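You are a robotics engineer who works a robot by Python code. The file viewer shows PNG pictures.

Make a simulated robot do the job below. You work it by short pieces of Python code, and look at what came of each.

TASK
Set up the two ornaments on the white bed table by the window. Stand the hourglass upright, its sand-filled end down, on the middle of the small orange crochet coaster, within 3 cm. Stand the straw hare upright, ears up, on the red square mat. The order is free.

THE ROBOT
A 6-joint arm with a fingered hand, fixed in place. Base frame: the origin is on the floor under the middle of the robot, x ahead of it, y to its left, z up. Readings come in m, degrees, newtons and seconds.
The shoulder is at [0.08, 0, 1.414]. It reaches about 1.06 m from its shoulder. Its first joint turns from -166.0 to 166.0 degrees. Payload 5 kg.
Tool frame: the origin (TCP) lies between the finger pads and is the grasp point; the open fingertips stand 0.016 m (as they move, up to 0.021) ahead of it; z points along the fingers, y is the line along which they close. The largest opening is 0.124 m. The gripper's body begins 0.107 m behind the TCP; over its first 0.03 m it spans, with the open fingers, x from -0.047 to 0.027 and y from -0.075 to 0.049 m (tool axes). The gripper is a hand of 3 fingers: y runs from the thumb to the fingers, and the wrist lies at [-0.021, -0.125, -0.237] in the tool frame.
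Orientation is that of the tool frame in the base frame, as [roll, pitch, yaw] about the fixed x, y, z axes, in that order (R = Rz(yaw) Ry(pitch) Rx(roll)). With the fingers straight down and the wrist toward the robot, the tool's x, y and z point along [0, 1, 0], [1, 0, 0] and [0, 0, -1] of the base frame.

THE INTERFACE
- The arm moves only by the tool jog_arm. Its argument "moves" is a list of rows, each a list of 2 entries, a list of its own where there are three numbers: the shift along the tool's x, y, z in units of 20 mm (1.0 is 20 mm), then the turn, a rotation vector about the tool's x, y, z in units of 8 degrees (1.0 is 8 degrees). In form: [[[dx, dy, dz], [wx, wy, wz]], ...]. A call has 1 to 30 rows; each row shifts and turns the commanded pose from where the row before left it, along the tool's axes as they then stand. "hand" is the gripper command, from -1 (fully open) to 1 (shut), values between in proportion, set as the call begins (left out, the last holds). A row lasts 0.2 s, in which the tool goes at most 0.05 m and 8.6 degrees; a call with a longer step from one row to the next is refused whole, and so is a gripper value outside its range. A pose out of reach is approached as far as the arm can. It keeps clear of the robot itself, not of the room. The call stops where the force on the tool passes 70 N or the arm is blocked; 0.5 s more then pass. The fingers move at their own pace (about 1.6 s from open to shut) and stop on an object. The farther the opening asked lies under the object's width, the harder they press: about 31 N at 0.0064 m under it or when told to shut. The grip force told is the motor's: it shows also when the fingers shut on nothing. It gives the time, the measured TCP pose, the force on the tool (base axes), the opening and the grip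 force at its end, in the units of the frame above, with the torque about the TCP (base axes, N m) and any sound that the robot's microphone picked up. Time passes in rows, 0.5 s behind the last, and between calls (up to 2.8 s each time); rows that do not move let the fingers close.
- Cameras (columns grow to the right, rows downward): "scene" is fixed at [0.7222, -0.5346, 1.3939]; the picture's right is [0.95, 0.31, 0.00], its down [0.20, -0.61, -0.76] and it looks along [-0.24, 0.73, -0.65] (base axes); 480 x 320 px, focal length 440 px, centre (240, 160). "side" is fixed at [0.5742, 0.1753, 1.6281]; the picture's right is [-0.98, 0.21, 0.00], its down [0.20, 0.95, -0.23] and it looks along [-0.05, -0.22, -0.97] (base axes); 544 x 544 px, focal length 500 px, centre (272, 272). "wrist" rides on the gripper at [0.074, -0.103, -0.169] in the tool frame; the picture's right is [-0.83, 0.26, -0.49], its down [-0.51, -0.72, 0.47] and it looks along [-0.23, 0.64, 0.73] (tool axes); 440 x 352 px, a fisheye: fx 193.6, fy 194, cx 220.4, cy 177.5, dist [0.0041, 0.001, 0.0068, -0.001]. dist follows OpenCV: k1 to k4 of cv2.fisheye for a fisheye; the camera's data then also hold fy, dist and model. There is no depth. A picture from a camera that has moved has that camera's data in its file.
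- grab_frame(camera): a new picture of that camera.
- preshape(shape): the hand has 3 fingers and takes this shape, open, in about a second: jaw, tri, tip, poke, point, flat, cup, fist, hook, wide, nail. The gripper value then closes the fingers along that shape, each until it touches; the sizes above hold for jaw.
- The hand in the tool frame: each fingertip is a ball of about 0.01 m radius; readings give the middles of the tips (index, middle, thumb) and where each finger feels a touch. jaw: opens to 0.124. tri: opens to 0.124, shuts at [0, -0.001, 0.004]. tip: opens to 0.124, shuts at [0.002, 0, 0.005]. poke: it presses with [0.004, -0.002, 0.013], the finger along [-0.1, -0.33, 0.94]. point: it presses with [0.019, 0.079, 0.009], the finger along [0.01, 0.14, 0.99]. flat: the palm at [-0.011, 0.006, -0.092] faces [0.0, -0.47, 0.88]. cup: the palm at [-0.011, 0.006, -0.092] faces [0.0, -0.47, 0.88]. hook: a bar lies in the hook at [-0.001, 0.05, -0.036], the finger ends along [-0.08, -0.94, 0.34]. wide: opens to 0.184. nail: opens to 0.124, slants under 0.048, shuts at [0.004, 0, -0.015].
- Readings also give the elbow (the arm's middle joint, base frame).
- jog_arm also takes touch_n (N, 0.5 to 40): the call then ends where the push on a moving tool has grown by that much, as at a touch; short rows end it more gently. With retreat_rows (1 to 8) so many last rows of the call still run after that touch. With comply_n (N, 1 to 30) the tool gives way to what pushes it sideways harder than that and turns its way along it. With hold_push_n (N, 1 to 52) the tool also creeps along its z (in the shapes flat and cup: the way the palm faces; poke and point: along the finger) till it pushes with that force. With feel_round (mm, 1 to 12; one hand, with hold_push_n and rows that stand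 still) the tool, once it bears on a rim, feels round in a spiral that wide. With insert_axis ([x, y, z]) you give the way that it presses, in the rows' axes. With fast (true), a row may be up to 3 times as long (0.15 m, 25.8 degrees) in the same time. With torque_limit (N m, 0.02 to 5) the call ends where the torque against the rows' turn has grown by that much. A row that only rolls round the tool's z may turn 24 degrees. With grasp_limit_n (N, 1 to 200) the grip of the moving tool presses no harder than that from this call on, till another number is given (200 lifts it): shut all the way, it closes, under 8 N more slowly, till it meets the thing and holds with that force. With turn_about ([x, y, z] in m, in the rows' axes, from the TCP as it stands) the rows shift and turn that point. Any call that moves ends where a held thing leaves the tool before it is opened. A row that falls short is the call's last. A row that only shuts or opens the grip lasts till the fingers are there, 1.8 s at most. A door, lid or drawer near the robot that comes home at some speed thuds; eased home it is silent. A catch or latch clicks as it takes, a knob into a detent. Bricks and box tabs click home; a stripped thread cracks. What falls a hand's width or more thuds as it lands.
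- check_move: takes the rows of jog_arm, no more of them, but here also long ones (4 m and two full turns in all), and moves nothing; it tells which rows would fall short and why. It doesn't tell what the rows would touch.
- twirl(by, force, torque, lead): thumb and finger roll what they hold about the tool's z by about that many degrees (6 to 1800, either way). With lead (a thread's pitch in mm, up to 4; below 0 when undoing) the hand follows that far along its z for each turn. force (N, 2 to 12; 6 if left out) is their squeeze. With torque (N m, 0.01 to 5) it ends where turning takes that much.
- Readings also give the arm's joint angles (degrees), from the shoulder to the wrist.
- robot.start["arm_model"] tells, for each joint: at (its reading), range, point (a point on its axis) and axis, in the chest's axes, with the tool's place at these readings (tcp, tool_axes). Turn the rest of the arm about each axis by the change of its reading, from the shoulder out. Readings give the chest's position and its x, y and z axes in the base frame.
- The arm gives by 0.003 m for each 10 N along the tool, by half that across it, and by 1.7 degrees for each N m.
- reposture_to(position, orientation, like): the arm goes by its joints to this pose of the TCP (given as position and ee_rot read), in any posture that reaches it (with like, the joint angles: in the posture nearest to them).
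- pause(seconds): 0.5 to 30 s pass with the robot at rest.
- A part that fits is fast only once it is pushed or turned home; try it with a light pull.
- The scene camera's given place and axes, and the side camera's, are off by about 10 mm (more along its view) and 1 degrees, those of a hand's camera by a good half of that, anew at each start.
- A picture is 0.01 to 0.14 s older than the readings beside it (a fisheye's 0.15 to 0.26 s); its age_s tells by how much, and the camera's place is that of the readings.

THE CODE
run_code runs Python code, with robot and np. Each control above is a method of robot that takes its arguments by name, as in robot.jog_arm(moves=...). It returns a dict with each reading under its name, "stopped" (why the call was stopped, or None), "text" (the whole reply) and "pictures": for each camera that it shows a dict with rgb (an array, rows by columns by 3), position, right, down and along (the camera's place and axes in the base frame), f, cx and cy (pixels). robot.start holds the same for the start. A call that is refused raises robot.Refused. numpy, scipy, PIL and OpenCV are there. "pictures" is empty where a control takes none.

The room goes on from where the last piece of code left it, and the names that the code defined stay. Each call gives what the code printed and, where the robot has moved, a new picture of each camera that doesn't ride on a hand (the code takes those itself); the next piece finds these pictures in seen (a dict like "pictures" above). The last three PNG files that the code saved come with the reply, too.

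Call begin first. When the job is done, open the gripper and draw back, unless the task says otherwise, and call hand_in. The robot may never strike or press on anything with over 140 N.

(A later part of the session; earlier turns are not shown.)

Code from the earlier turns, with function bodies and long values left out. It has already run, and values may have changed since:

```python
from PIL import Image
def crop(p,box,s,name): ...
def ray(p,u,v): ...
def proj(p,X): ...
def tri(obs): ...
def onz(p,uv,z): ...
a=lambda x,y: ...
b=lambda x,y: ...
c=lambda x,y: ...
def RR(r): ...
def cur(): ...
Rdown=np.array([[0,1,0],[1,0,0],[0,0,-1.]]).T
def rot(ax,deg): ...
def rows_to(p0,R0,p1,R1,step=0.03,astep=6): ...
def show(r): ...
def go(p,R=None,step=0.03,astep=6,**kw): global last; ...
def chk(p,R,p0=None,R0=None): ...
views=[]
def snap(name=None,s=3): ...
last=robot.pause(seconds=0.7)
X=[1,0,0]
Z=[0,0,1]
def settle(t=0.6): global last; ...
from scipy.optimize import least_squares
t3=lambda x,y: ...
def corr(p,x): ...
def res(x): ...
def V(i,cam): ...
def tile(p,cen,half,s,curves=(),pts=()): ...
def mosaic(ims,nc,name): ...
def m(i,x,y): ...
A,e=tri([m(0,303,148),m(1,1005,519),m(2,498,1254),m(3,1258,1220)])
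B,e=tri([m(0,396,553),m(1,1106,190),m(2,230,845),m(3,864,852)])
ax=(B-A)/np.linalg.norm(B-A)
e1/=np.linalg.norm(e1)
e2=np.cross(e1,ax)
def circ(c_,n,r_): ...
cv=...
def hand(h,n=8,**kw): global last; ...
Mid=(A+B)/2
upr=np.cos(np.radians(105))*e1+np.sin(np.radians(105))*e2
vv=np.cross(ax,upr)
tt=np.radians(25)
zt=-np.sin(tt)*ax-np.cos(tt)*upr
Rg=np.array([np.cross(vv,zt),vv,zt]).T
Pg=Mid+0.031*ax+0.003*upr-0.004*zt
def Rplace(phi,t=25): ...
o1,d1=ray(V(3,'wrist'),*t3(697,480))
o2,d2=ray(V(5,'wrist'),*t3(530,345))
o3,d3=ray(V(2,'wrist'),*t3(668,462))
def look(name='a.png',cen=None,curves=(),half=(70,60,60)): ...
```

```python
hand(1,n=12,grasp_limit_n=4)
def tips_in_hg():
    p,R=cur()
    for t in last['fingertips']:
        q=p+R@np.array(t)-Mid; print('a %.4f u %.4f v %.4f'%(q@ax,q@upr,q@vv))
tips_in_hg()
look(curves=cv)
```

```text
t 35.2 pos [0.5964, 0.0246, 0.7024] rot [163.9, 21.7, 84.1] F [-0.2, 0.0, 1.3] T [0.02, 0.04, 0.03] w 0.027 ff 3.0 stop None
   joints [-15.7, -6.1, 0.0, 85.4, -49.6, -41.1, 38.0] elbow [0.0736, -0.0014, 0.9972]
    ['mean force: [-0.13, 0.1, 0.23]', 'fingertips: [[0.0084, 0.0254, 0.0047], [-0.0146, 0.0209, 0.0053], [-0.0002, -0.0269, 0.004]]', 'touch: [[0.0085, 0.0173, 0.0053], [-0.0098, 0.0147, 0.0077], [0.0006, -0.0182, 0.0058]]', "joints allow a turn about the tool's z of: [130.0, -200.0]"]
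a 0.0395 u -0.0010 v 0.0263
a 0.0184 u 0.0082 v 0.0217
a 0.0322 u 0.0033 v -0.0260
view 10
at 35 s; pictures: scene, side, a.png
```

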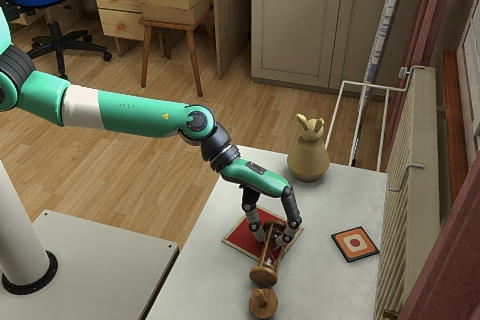

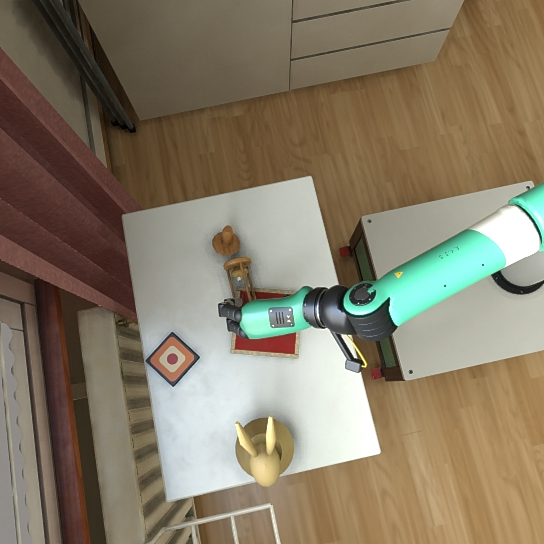

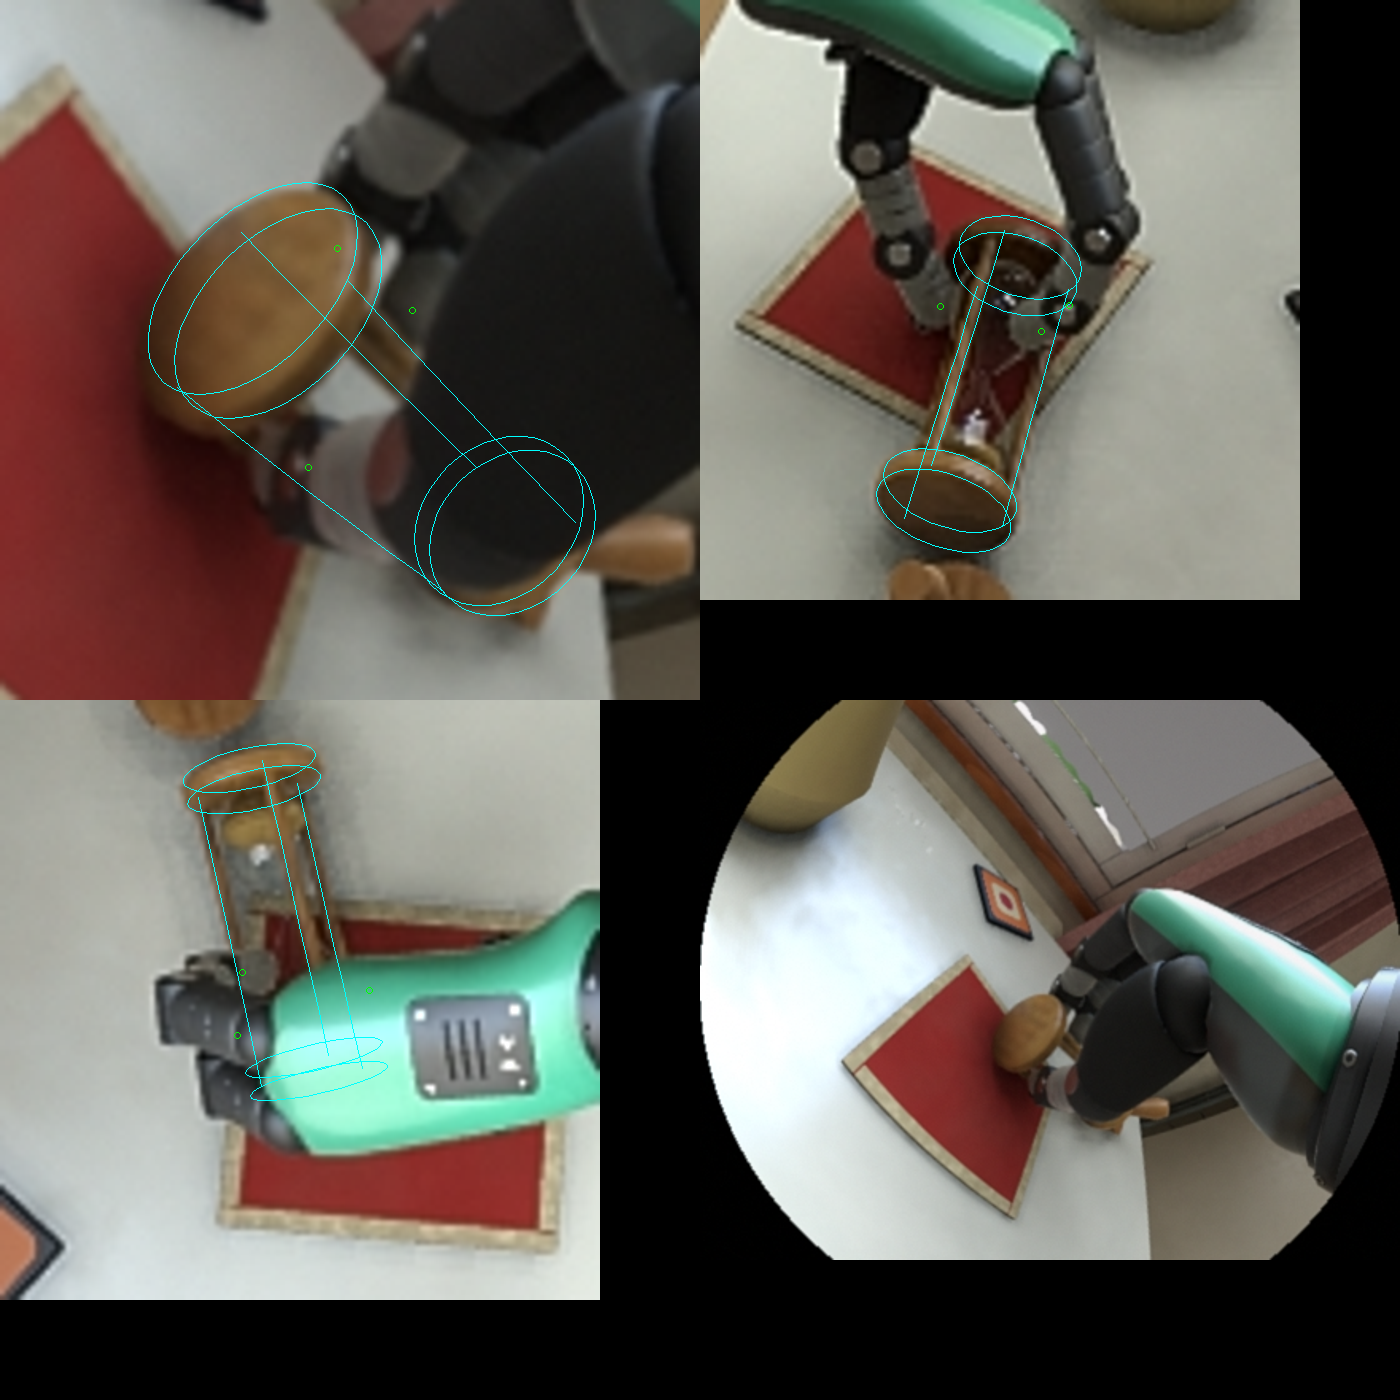

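```python
hand(1,n=6,grasp_limit_n=10); tips_in_hg()
p,R=cur(); Pgrip,Rgrip=p,R
go(p+[0,0.006,0.02],R,step=0.004); settle(1.5); show(last)
def moved(curves,p0,R0):
    p,R=cur(); return [[p+R@R0.T@(x-p0) for x in c_] for c_ in curves]
look(curves=moved(cv,Pgrip,Rgrip))
```

```text
t 36.5 pos [0.5964, 0.0245, 0.7023] rot [163.9, 21.7, 84.1] F [-0.1, -0.9, 0.5] T [0.0, 0.02, 0.01] w 0.0269 ff 7.0 stop None
   joints [-15.7, -6.1, 0.0, 85.4, -49.6, -41.1, 38.0] elbow [0.0736, -0.0014, 0.9972]
    ['mean force: [-0.4, -0.04, 0.91]', 'fingertips: [[0.0093, 0.0245, 0.0047], [-0.014, 0.0202, 0.0047], [0.0005, -0.0261, 0.0038]]', 'touch: [[0.0088, 0.0175, 0.0052], [-0.0106, 0.0132, 0.006], [0.0022, -0.0185, 0.0053]]', "joints allow a turn about the tool's z of: [130.0, -200.0]"]
a 0.0402 u -0.0015 v 0.0254
a 0.0191 u 0.0084 v 0.0210
a 0.0328 u 0.0031 v -0.0252
t 38.4 pos [0.5976, 0.0302, 0.7221] rot [163.9, 21.7, 84.1] F [-0.2, 0.7, -0.6] T [0.02, -0.01, -0.03] w 0.0085 ff 0.2 stop stopped in row 6: the held thing left the tool; the commanded pose is now the measured one
   joints [-16.8, -6.6, 0.0, 89.2, -47.6, -44.0, 35.4] elbow [0.0722, -0.0012, 0.9957]
    ['fingertips: [[0.0097, 0.0147, 0.0049], [-0.0158, 0.0131, 0.0049], [-0.0009, -0.0157, 0.0037]]', "joints allow a turn about the tool's z of: [130.0, -200.0]", 'stopped in row 6: the held thing left the tool; the commanded pose is now the measured one']
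t 40.0 pos [0.596, 0.0312, 0.7237] rot [163.8, 21.7, 84.1] F [1.0, 0.1, 2.4] T [0.02, -0.08, -0.02] w 0.0005 ff 5.1 stop None
   joints [-16.8, -6.6, 0.0, 89.3, -47.7, -44.0, 35.5] elbow [0.0722, -0.0012, 0.9957]
    ['mean force: [0.48, -0.03, 1.88]', 'fingertips: [[0.0092, 0.0115, 0.0048], [-0.0149, 0.0071, 0.0052], [0.0008, -0.0116, 0.0035]]', 'touch: [[0.0127, 0.0091, 0.0125], [-0.0132, 0.0033, 0.015], [0.0023, -0.0021, 0.0068]]']
view 11
at 40 s; pictures: scene, side, a.png
```

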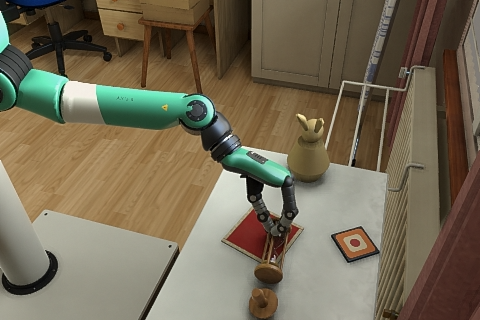

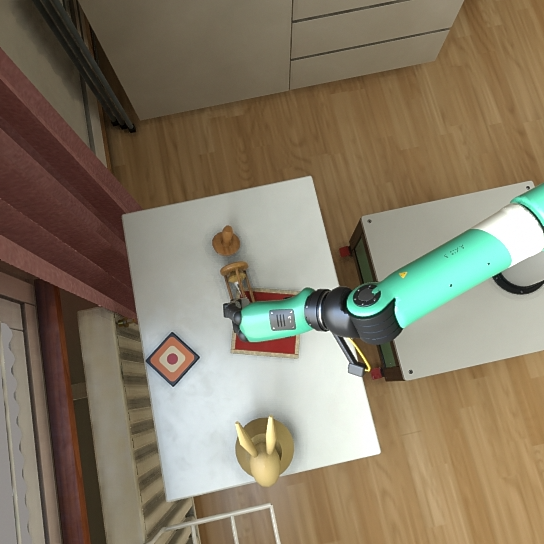

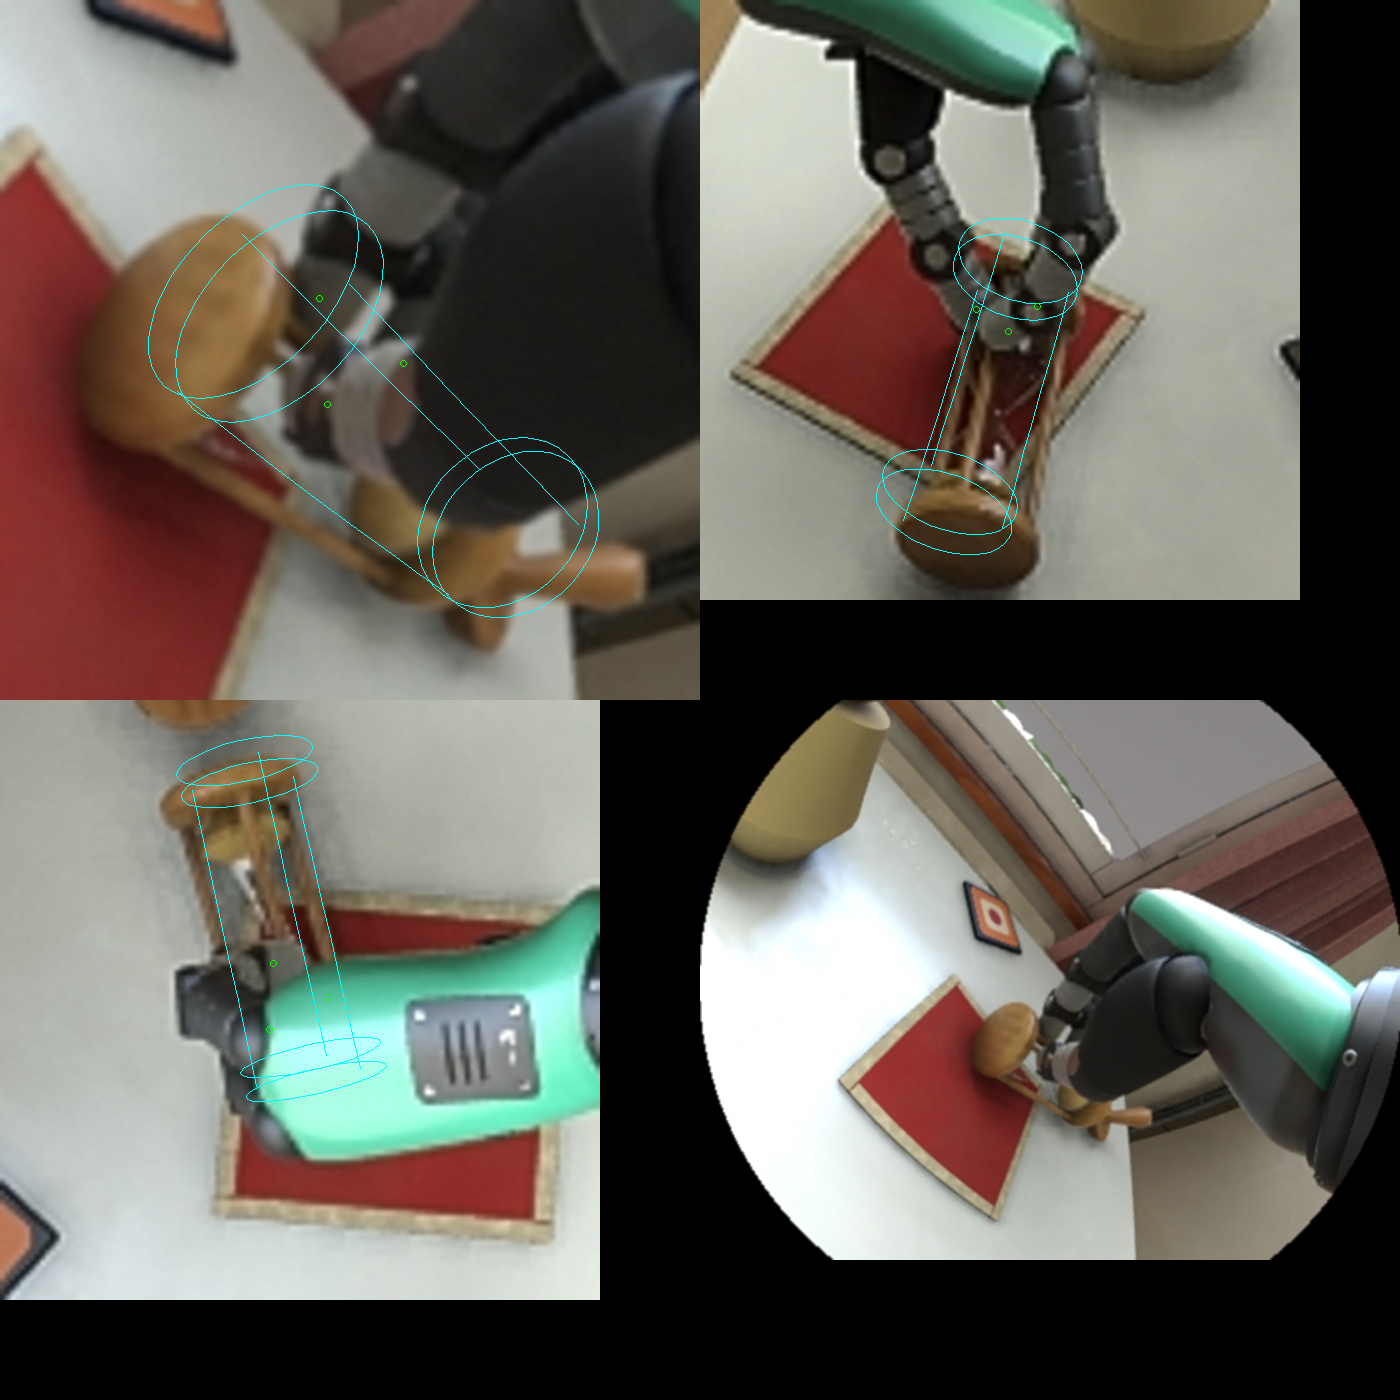

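```python
hand(-0.1,n=6)
p,R=cur()
go(p+[0,0,0.05],R,step=0.015)
go([0.58,-0.09,0.80],rot(X,-15)@Rdown); settle(); i1=look(cen=Mid)
go([0.66,0.0,0.83],rot(Z,35)@Rdown); settle(); snap(); i2=len(views)-1
go([0.58,-0.2,0.95],Rdown); settle(); snap(); i3=len(views)-1
TL=[(i3,'side'),(i2,'scene'),(i2,'wrist'),(i1,'wrist')]
cen=Mid+[0.003,0.01,0]
T=[tile(V(*t),cen,58,6) for t in TL]
def mosaic700(ims,name):
    M=Image.new('RGB',(1400,1400))
    for k,i in enumerate(ims): M.paste(i,((k%2)*700,(k//2)*700))
    M.save(name)
mosaic700([t[0] for t in T],'a.png')
```

```text
t 42.7 pos [0.5972, 0.0298, 0.7225] rot [163.9, 21.7, 84.1] F [-0.7, -0.1, -0.1] T [0.0, 0.02, 0.0] w 0.0662 ff 0.0 stop None
   joints [-16.7, -6.6, 0.0, 89.2, -47.6, -44.0, 35.4] elbow [0.0722, -0.0012, 0.9957]
    ['mean force: [0.12, 0.12, 0.65]', 'fingertips: [[0.0087, 0.0437, 0.005], [-0.0158, 0.0444, 0.0041], [-0.0013, -0.0451, 0.004]]', "joints allow a turn about the tool's z of: [130.0, -200.0]"]
t 43.9 pos [0.5955, 0.0323, 0.7726] rot [164.0, 21.7, 84.1] F [-0.1, 1.0, -0.6] T [-0.01, -0.01, -0.03] w 0.0662 ff 0.0 stop None
   joints [-16.7, -7.8, 0.0, 98.2, -42.3, -49.5, 27.8] elbow [0.0659, -0.0069, 0.9971]
    ['fingertips: [[0.0087, 0.0437, 0.005], [-0.0158, 0.0444, 0.0041], [-0.0013, -0.0451, 0.004]]', "joints allow a turn about the tool's z of: [140.0, -190.0]"]
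t 45.3 pos [0.5811, -0.0905, 0.7982] rot [179.8, 14.9, 90.3] F [-0.8, 0.1, -0.2] T [-0.01, -0.02, 0.04] w 0.0663 ff 0.0 stop None
   joints [7.9, -4.0, 0.0, 105.7, -7.5, -62.7, -12.0] elbow [0.0921, -0.0003, 0.9992]
    ['fingertips: [[0.0087, 0.0437, 0.005], [-0.0154, 0.0437, 0.0047], [-0.0013, -0.0451, 0.004]]', "joints allow a turn about the tool's z of: [120.0, -120.0]"]
view 12
t 47.7 pos [0.6593, -0.0016, 0.8331] rot [-180.0, -0.2, 124.8] F [0.2, -0.9, -0.9] T [0.01, 0.0, -0.02] w 0.0663 ff 0.1 stop None
   joints [10.5, 12.9, 0.0, 91.3, 26.0, -77.8, -44.7] elbow [0.2094, -0.024, 1.0173]
    ['fingertips: [[0.0087, 0.0437, 0.005], [-0.0154, 0.0437, 0.0047], [-0.0013, -0.0451, 0.004]]', "joints allow a turn about the tool's z of: [150.0, -130.0]"]
view 13
t 50.5 pos [0.5807, -0.2009, 0.9512] rot [179.8, 0.0, 89.9] F [-0.3, 0.6, -0.8] T [-0.02, 0.07, -0.03] w 0.0663 ff 0.0 stop None
   joints [30.7, 10.0, 0.0, 114.7, 18.0, -91.4, -24.8] elbow [0.1763, -0.0537, 1.0136]
    ['fingertips: [[0.0087, 0.0437, 0.005], [-0.0154, 0.0437, 0.0047], [-0.0013, -0.0451, 0.004]]', "joints allow a turn about the tool's z of: [100.0, -60.0]"]
view 14
at 51 s; pictures: scene, side, a.png
```

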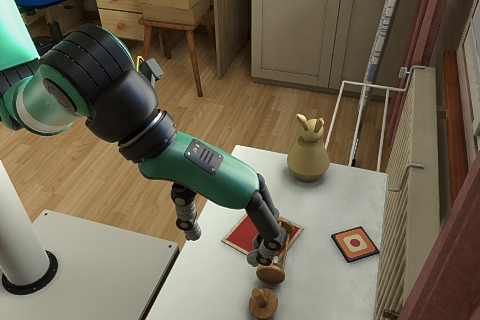

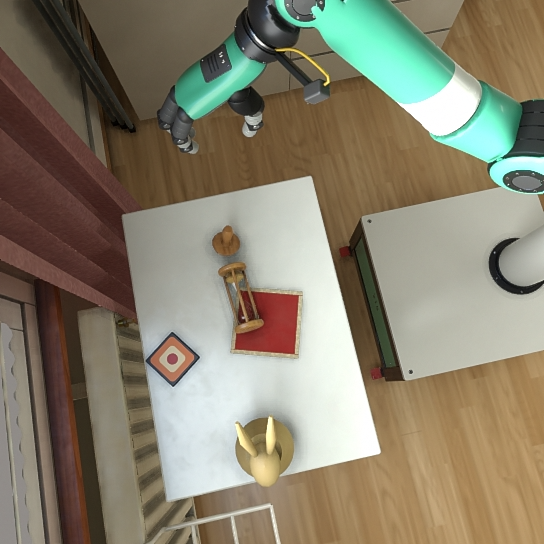

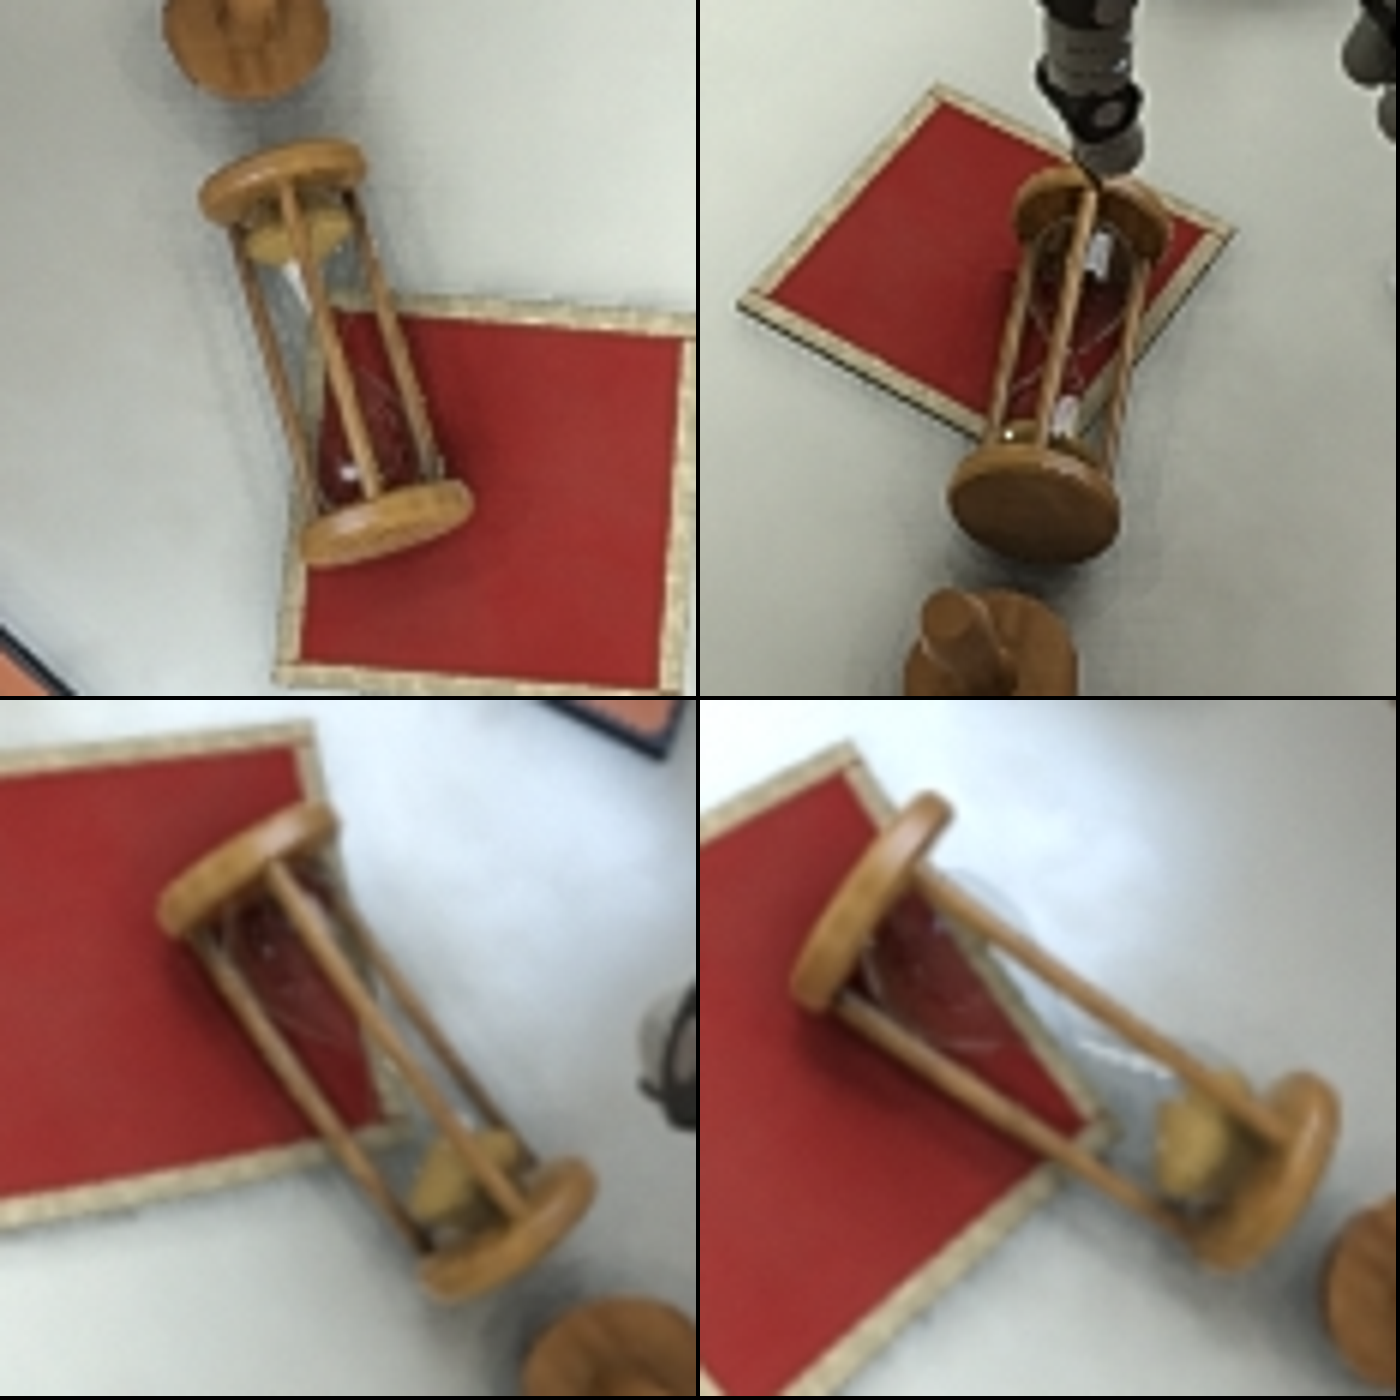

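```python
def m(i,x,y,s=6): 
    x0,y0=T[i][1]; return (V(*TL[i]),(x0+(x-700*(i%2))/s,y0+(y-700*(i//2))/s))
A,e=tri([m(0,283,183),m(1,1034,503),m(2,508,1230),m(3,1261,1171)]);print('A',A,e)
B,e=tri([m(0,387,522),m(1,1093,230),m(2,248,868),m(3,871,900)]);print('B',B,e)
ax=(B-A)/np.linalg.norm(B-A);print(ax,np.linalg.norm(B-A))
e1=np.cross(ax,Z);e1/=np.linalg.norm(e1);e2=np.cross(e1,ax)
posts={'top':[m(0,287,192),m(0,374,490),m(1,1088,200),m(1,1042,440),m(2,278,875),m(2,518,1210),m(3,925,880),m(3,1278,1135)],
'far':[m(0,238,238),m(0,310,500),m(1,1141,270),m(1,1105,470),m(2,385,965),m(2,520,1150)],
'near':[m(0,358,215),m(0,428,460),m(1,1027,265),m(1,995,430),m(2,215,960),m(2,410,1230),m(3,850,1015),m(3,1170,1228)]}
PP={}
for k,ob in posts.items():
    def f(x):
        out=[]
        for p,uv in ob:
            o,d=ray(p,*uv);n=np.cross(d,ax);n/=np.linalg.norm(n);out.append((A+x[0]*e1+x[1]*e2-o)@n)
        return out
    s_=least_squares(f,[0,0]);PP[k]=s_.x;print(k,s_.x,np.hypot(*s_.x),np.degrees(np.arctan2(s_.x[1],s_.x[0])),s_.fun)
Mid=(A+B)/2
def model(Mid,ax,upr):
    vv=np.cross(ax,upr)
    return [circ(Mid+s*ax,ax,0.027) for s in(-0.062,-0.054,0.054,0.062)]+[[Mid+0.023*(np.cos(q)*upr+np.sin(q)*vv)+t*ax for t in np.linspace(-0.054,0.054,8)] for q in np.radians([0,120,240])]
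ang=np.arctan2(PP['top'][1],PP['top'][0])
upr=np.cos(ang)*e1+np.sin(ang)*e2; vv=np.cross(ax,upr)
cv=model(Mid,ax,upr)
mosaic700([tile(V(*t),cen,58,6,cv)[0] for t in TL],'a.png')
```

```text
A [ 0.6108 -0.0588  0.6929] [0.001  0.0005 0.0018 0.0007]
B [0.6012 0.0558 0.694 ] [0.0013 0.0007 0.0005 0.0005]
[-0.0842  0.9964  0.0101] 0.11497112776400638
top [-0.0001  0.0225] 0.022459634911372827 90.34900649973366 [ 0.0004  0.0003  0.001  -0.0009 -0.0011 -0.0005 -0.0005  0.0013]
far [ 0.0193 -0.0077] 0.020806183046839757 -21.692623593450538 [ 0.0003 -0.0007  0.0005 -0.0002 -0.0002  0.0003]
near [-0.0194 -0.0145] 0.024242620765872473 -143.17433130836534 [ 0.0005 -0.0004  0.0014 -0.0007 -0.0009 -0.0009  0.      0.001 ]
at 51 s; pictures: a.png
```

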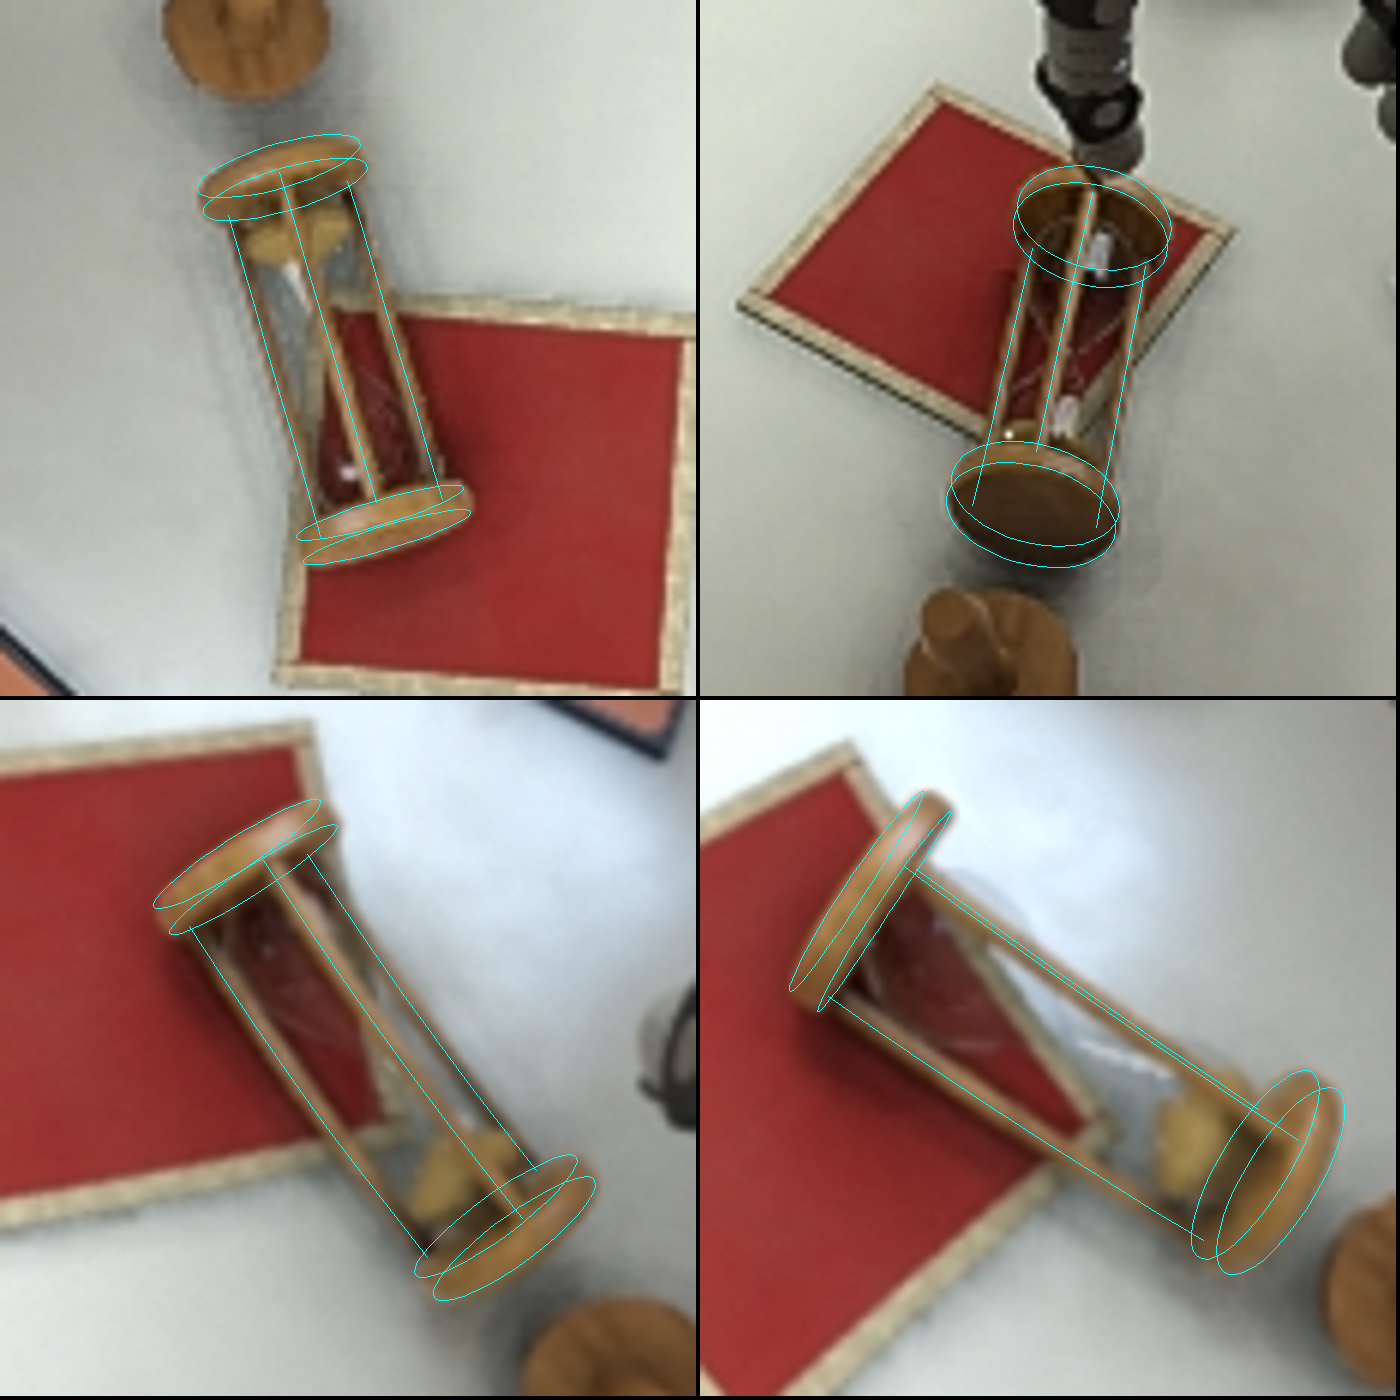

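```python
A[2]=0.692;B[2]=0.695;Mid=(A+B)/2;ax=(B-A)/np.linalg.norm(B-A)
e1=np.cross(ax,Z);e1/=np.linalg.norm(e1);e2=np.cross(e1,ax)
ang=np.radians(92);upr=np.cos(ang)*e1+np.sin(ang)*e2; vv=np.cross(ax,upr);cv=model(Mid,ax,upr)
tt=np.radians(15)
zt=-np.sin(tt)*ax-np.cos(tt)*upr
Rg=np.array([np.cross(vv,zt),vv,zt]).T
Pg=Mid-0.001*ax+0.0145*upr-0.004*zt
print(Pg)
go(Pg-0.12*zt,Rg)
go(Pg-0.04*zt,Rg,step=0.015)
go(Pg,Rg,step=0.008,touch_n=4); settle(); tips_in_hg()
look(curves=cv)
```

```text
[ 0.6054 -0.002   0.7118]
t 53.3 pos [0.5975, 0.0265, 0.8271] rot [178.1, 13.8, 94.3] F [-0.1, 0.3, 0.4] T [0.04, 0.0, 0.0] w 0.0663 ff 0.1 stop None
   joints [-7.6, -2.4, 0.0, 108.1, -13.8, -67.1, -0.9] elbow [0.1028, 0.0039, 0.9978]
    ['fingertips: [[0.0087, 0.0437, 0.005], [-0.0154, 0.0437, 0.0047], [-0.0013, -0.0451, 0.004]]', "joints allow a turn about the tool's z of: [100.0, -110.0]"]
t 54.8 pos [0.6041, 0.0063, 0.7528] rot [178.1, 13.6, 94.6] F [-0.2, 0.0, -0.4] T [0.01, 0.0, 0.03] w 0.0663 ff 0.1 stop None
   joints [-4.3, -2.6, 0.0, 96.5, -12.8, -54.9, -1.4] elbow [0.1019, 0.0018, 0.9961]
    ['fingertips: [[0.0087, 0.0437, 0.005], [-0.0154, 0.0437, 0.0047], [-0.0013, -0.0451, 0.004]]', "joints allow a turn about the tool's z of: [160.0, -180.0]"]
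t 56.8 pos [0.6048, -0.0026, 0.7107] rot [177.6, 13.6, 93.9] F [-0.5, 0.5, -0.2] T [0.0, -0.01, 0.0] w 0.0663 ff 0.0 stop None
   joints [-3.2, -2.1, 0.0, 89.6, -13.4, -48.1, -0.1] elbow [0.1066, 0.0011, 0.9962]
    ['fingertips: [[0.0087, 0.0437, 0.005], [-0.0154, 0.0437, 0.0047], [-0.0013, -0.0451, 0.004]]', "joints allow a turn about the tool's z of: [140.0, -150.0]"]
a 0.0064 u 0.0104 v 0.0428
a -0.0168 u 0.0169 v 0.0426
a -0.0025 u 0.0135 v -0.0461
view 15
at 57 s; pictures: scene, side, a.png
```

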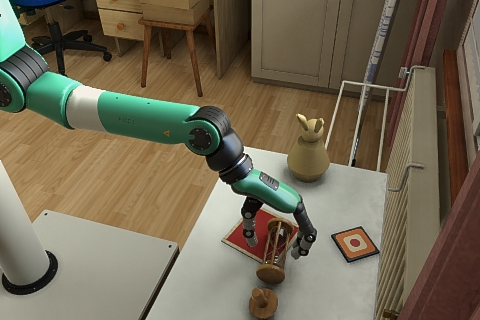

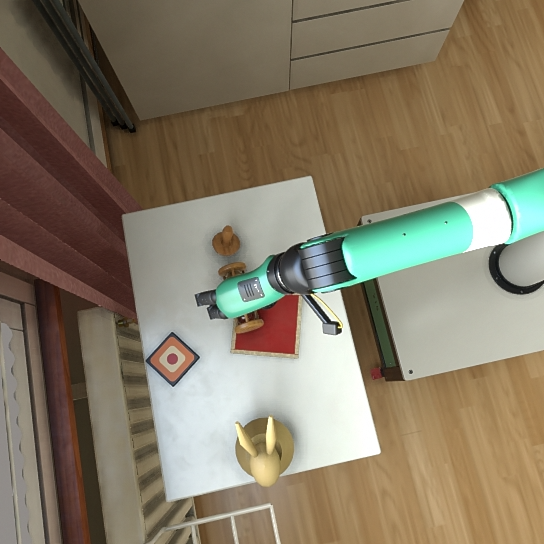

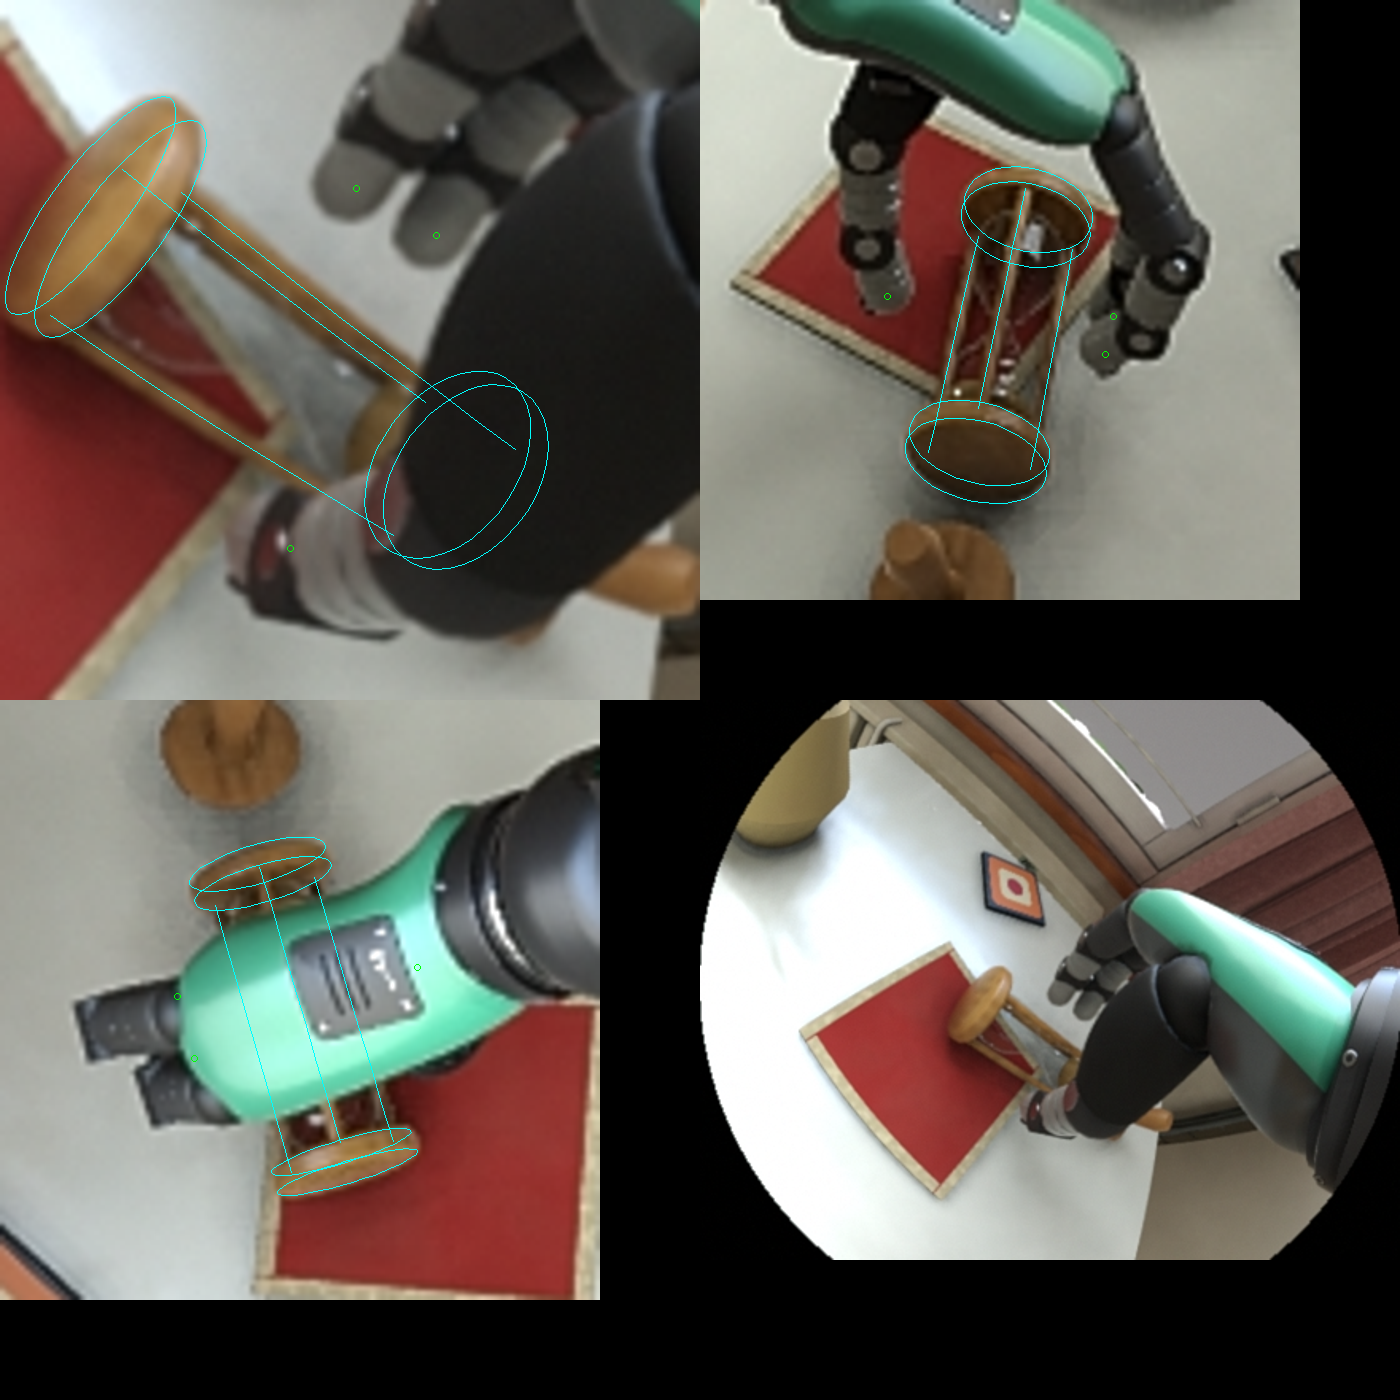

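```python
hand(1,n=14,grasp_limit_n=4); tips_in_hg()
def touches():
    p,R=cur()
    for t,f_ in zip(last.get('touch',[]),last['fingertips']):
        if t is None or len(t)==0: print(None); continue
        q=p+R@np.array(t)-Mid; d=R@(np.array(t)-f_)
        print('touch a %.4f u %.4f v %.4f'%(q@ax,q@upr,q@vv),' dir',np.array([d@ax,d@upr,d@vv]))
touches()
look(curves=cv)
```

```text
t 62.7 pos [0.6062, -0.0017, 0.71] rot [177.7, 13.6, 93.9] F [0.4, -0.2, -0.5] T [-0.01, 0.02, -0.02] w 0.003 ff 3.7 stop None
   joints [-3.2, -2.1, 0.0, 89.5, -13.5, -48.0, 0.0] elbow [0.1066, 0.0011, 0.9962]
    ['mean force: [0.21, -0.02, 0.28]', 'fingertips: [[0.0089, 0.0081, 0.0045], [-0.0146, 0.0163, 0.0037], [0.0, -0.0085, 0.0029]]', 'touch: [[0.0088, 0.0016, 0.003], -, [0.0023, -0.0021, 0.0022]]', "joints allow a turn about the tool's z of: [140.0, -150.0]"]
a 0.0076 u 0.0099 v 0.0089
a -0.0149 u 0.0168 v 0.0170
a -0.0005 u 0.0136 v -0.0077
touch a 0.0079 u 0.0113 v 0.0024  dir [ 0.0003  0.0014 -0.0065]
None
touch a 0.0019 u 0.0138 v -0.0013  dir [0.0024 0.0001 0.0064]
view 16
at 63 s; pictures: scene, side, a.png
```

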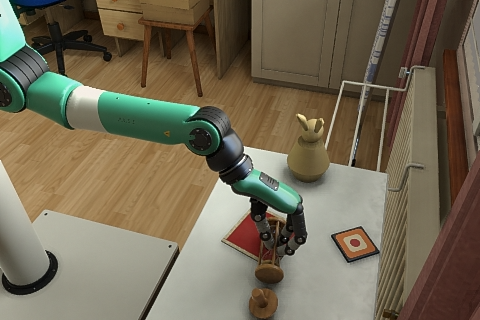

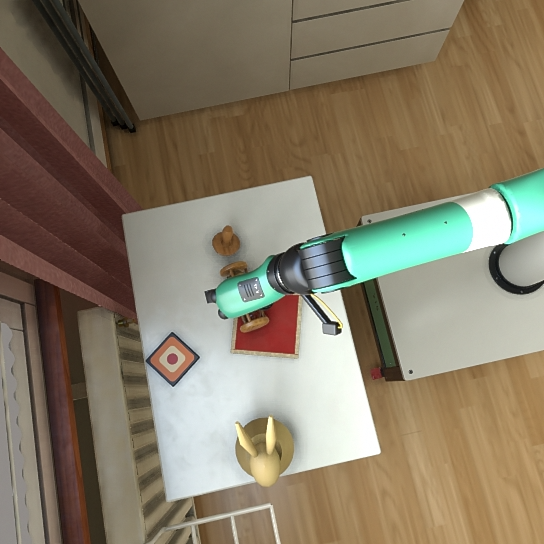

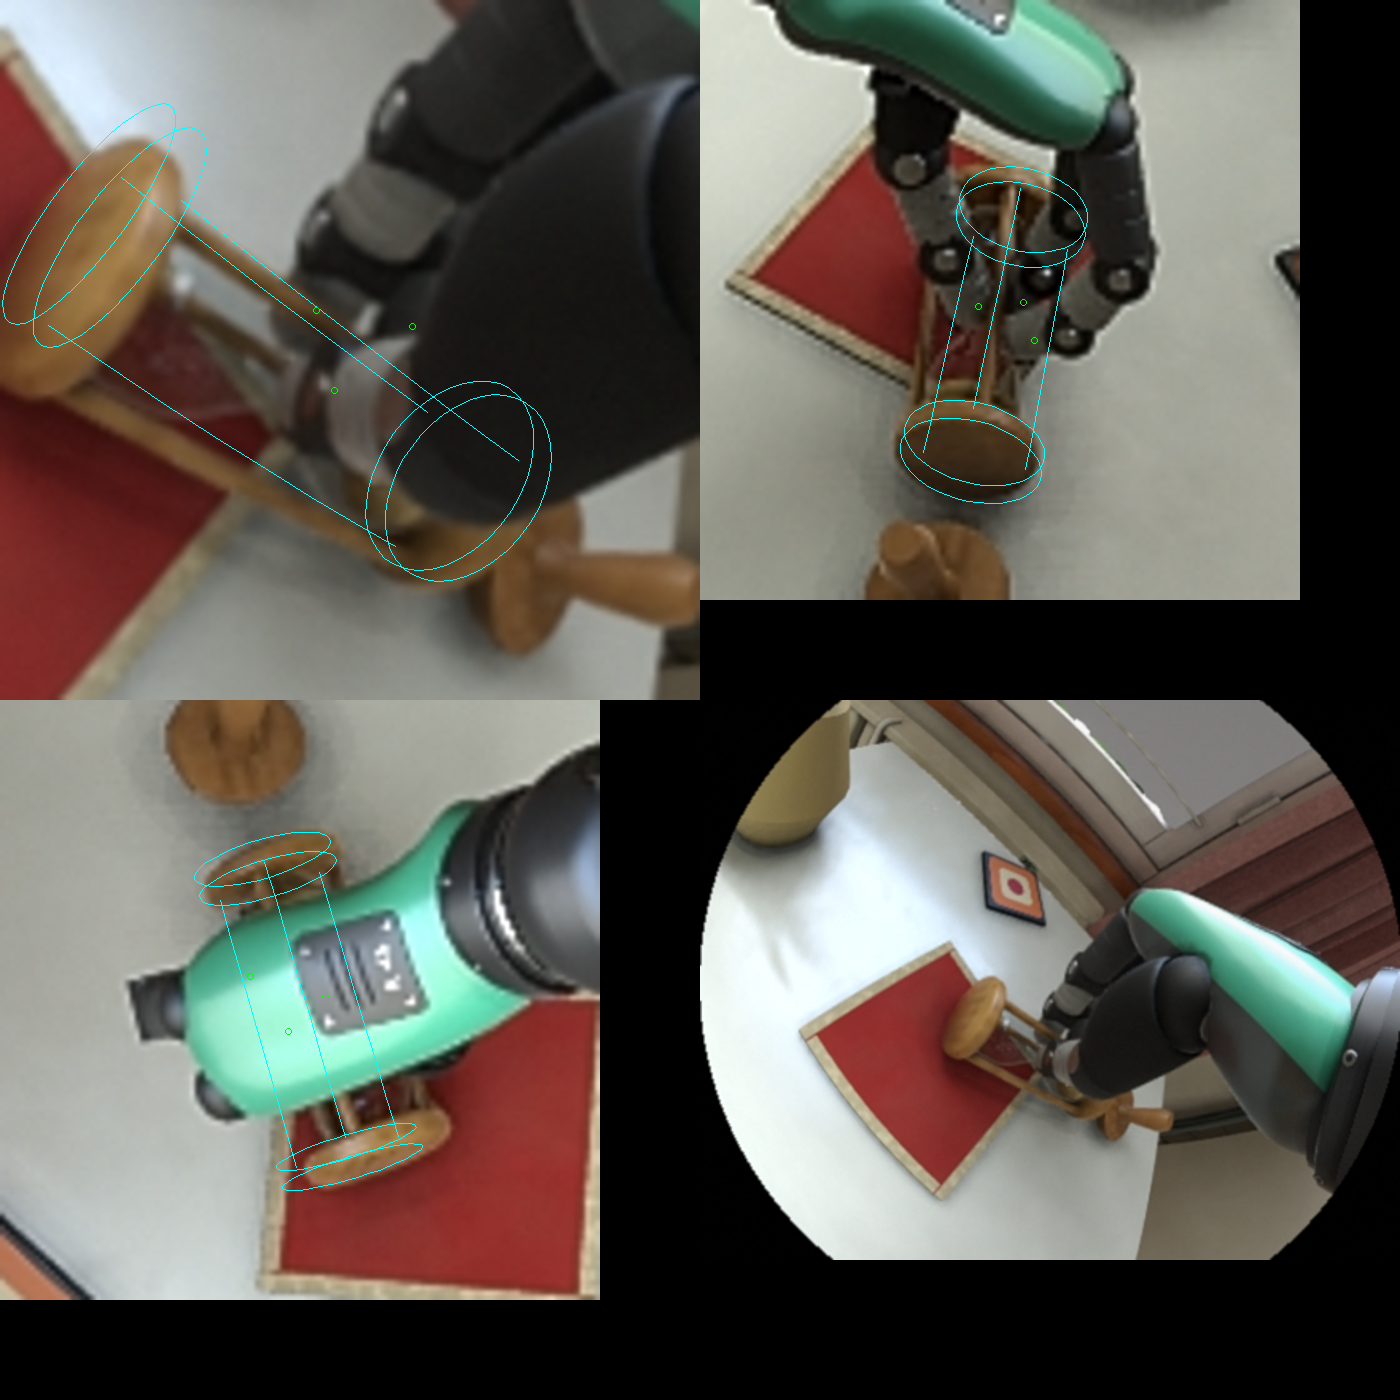

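```python
hand(1,n=8,grasp_limit_n=12); tips_in_hg(); touches()
p,R=cur(); Pgrip,Rgrip=p,R
go(p+[0,0,0.012],R,step=0.002); settle(1.5); show(last)
look(curves=moved(cv,Pgrip,Rgrip))
```

```text
t 64.4 pos [0.6062, -0.0017, 0.7101] rot [177.7, 13.7, 93.9] F [0.0, 0.3, -0.3] T [-0.03, -0.01, 0.0] w 0.0018 ff 8.8 stop None
   joints [-3.3, -2.1, 0.0, 89.5, -13.5, -48.0, 0.0] elbow [0.1066, 0.0011, 0.9962]
    ['mean force: [0.15, -0.11, 0.36]', 'fingertips: [[0.0091, 0.0064, 0.0048], [-0.0146, 0.0151, 0.0042], [-0.0006, -0.007, 0.0026]]', 'touch: [[0.0082, 0.002, 0.0003], [-0.0211, 0.0113, 0.0136], [0.0003, -0.0038, 0.0024]]', "joints allow a turn about the tool's z of: [140.0, -150.0]"]
a 0.0077 u 0.0096 v 0.0072
a -0.0151 u 0.0164 v 0.0158
a -0.0010 u 0.0142 v -0.0062
touch a 0.0080 u 0.0142 v 0.0028  dir [ 0.0003  0.0046 -0.0044]
touch a -0.0238 u 0.0090 v 0.0120  dir [-0.0087 -0.0074 -0.0038]
touch a -0.0001 u 0.0142 v -0.0030  dir [ 0.0009 -0.      0.0032]
t 66.1 pos [0.6062, -0.0028, 0.7217] rot [177.6, 13.6, 93.9] F [0.1, -0.2, -0.7] T [0.05, 0.01, 0.01] w 0.0008 ff 11.8 stop None
   joints [-3.1, -2.2, 0.0, 91.5, -13.0, -49.7, -0.8] elbow [0.1016, 0.0007, 0.9966]
    ['fingertips: [[0.0086, 0.0063, 0.0059], [-0.0152, 0.0149, 0.004], [-0.0006, -0.007, 0.0026]]', 'touch: [[0.0077, 0.0025, -0.0012], [-0.0194, 0.0088, 0.0094], [0.0002, -0.0011, 0.0006]]', "joints allow a turn about the tool's z of: [150.0, -170.0]"]
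t 67.6 pos [0.6063, -0.0028, 0.7216] rot [177.7, 13.6, 93.9] F [-0.4, -0.4, -0.6] T [0.03, -0.03, -0.03] w 0.0008 ff 12.1 stop None
   joints [-3.1, -2.2, 0.0, 91.4, -13.0, -49.7, -0.8] elbow [0.1016, 0.0007, 0.9966]
    ['mean force: [0.1, -0.16, -0.71]', 'fingertips: [[0.0086, 0.0063, 0.0059], [-0.0152, 0.0149, 0.004], [-0.0006, -0.007, 0.0026]]', 'touch: [[0.007, 0.002, -0.0016], [-0.0193, 0.0092, 0.0105], [0.0012, -0.0017, 0.001]]']
view 17
at 68 s; pictures: scene, side, a.png
```

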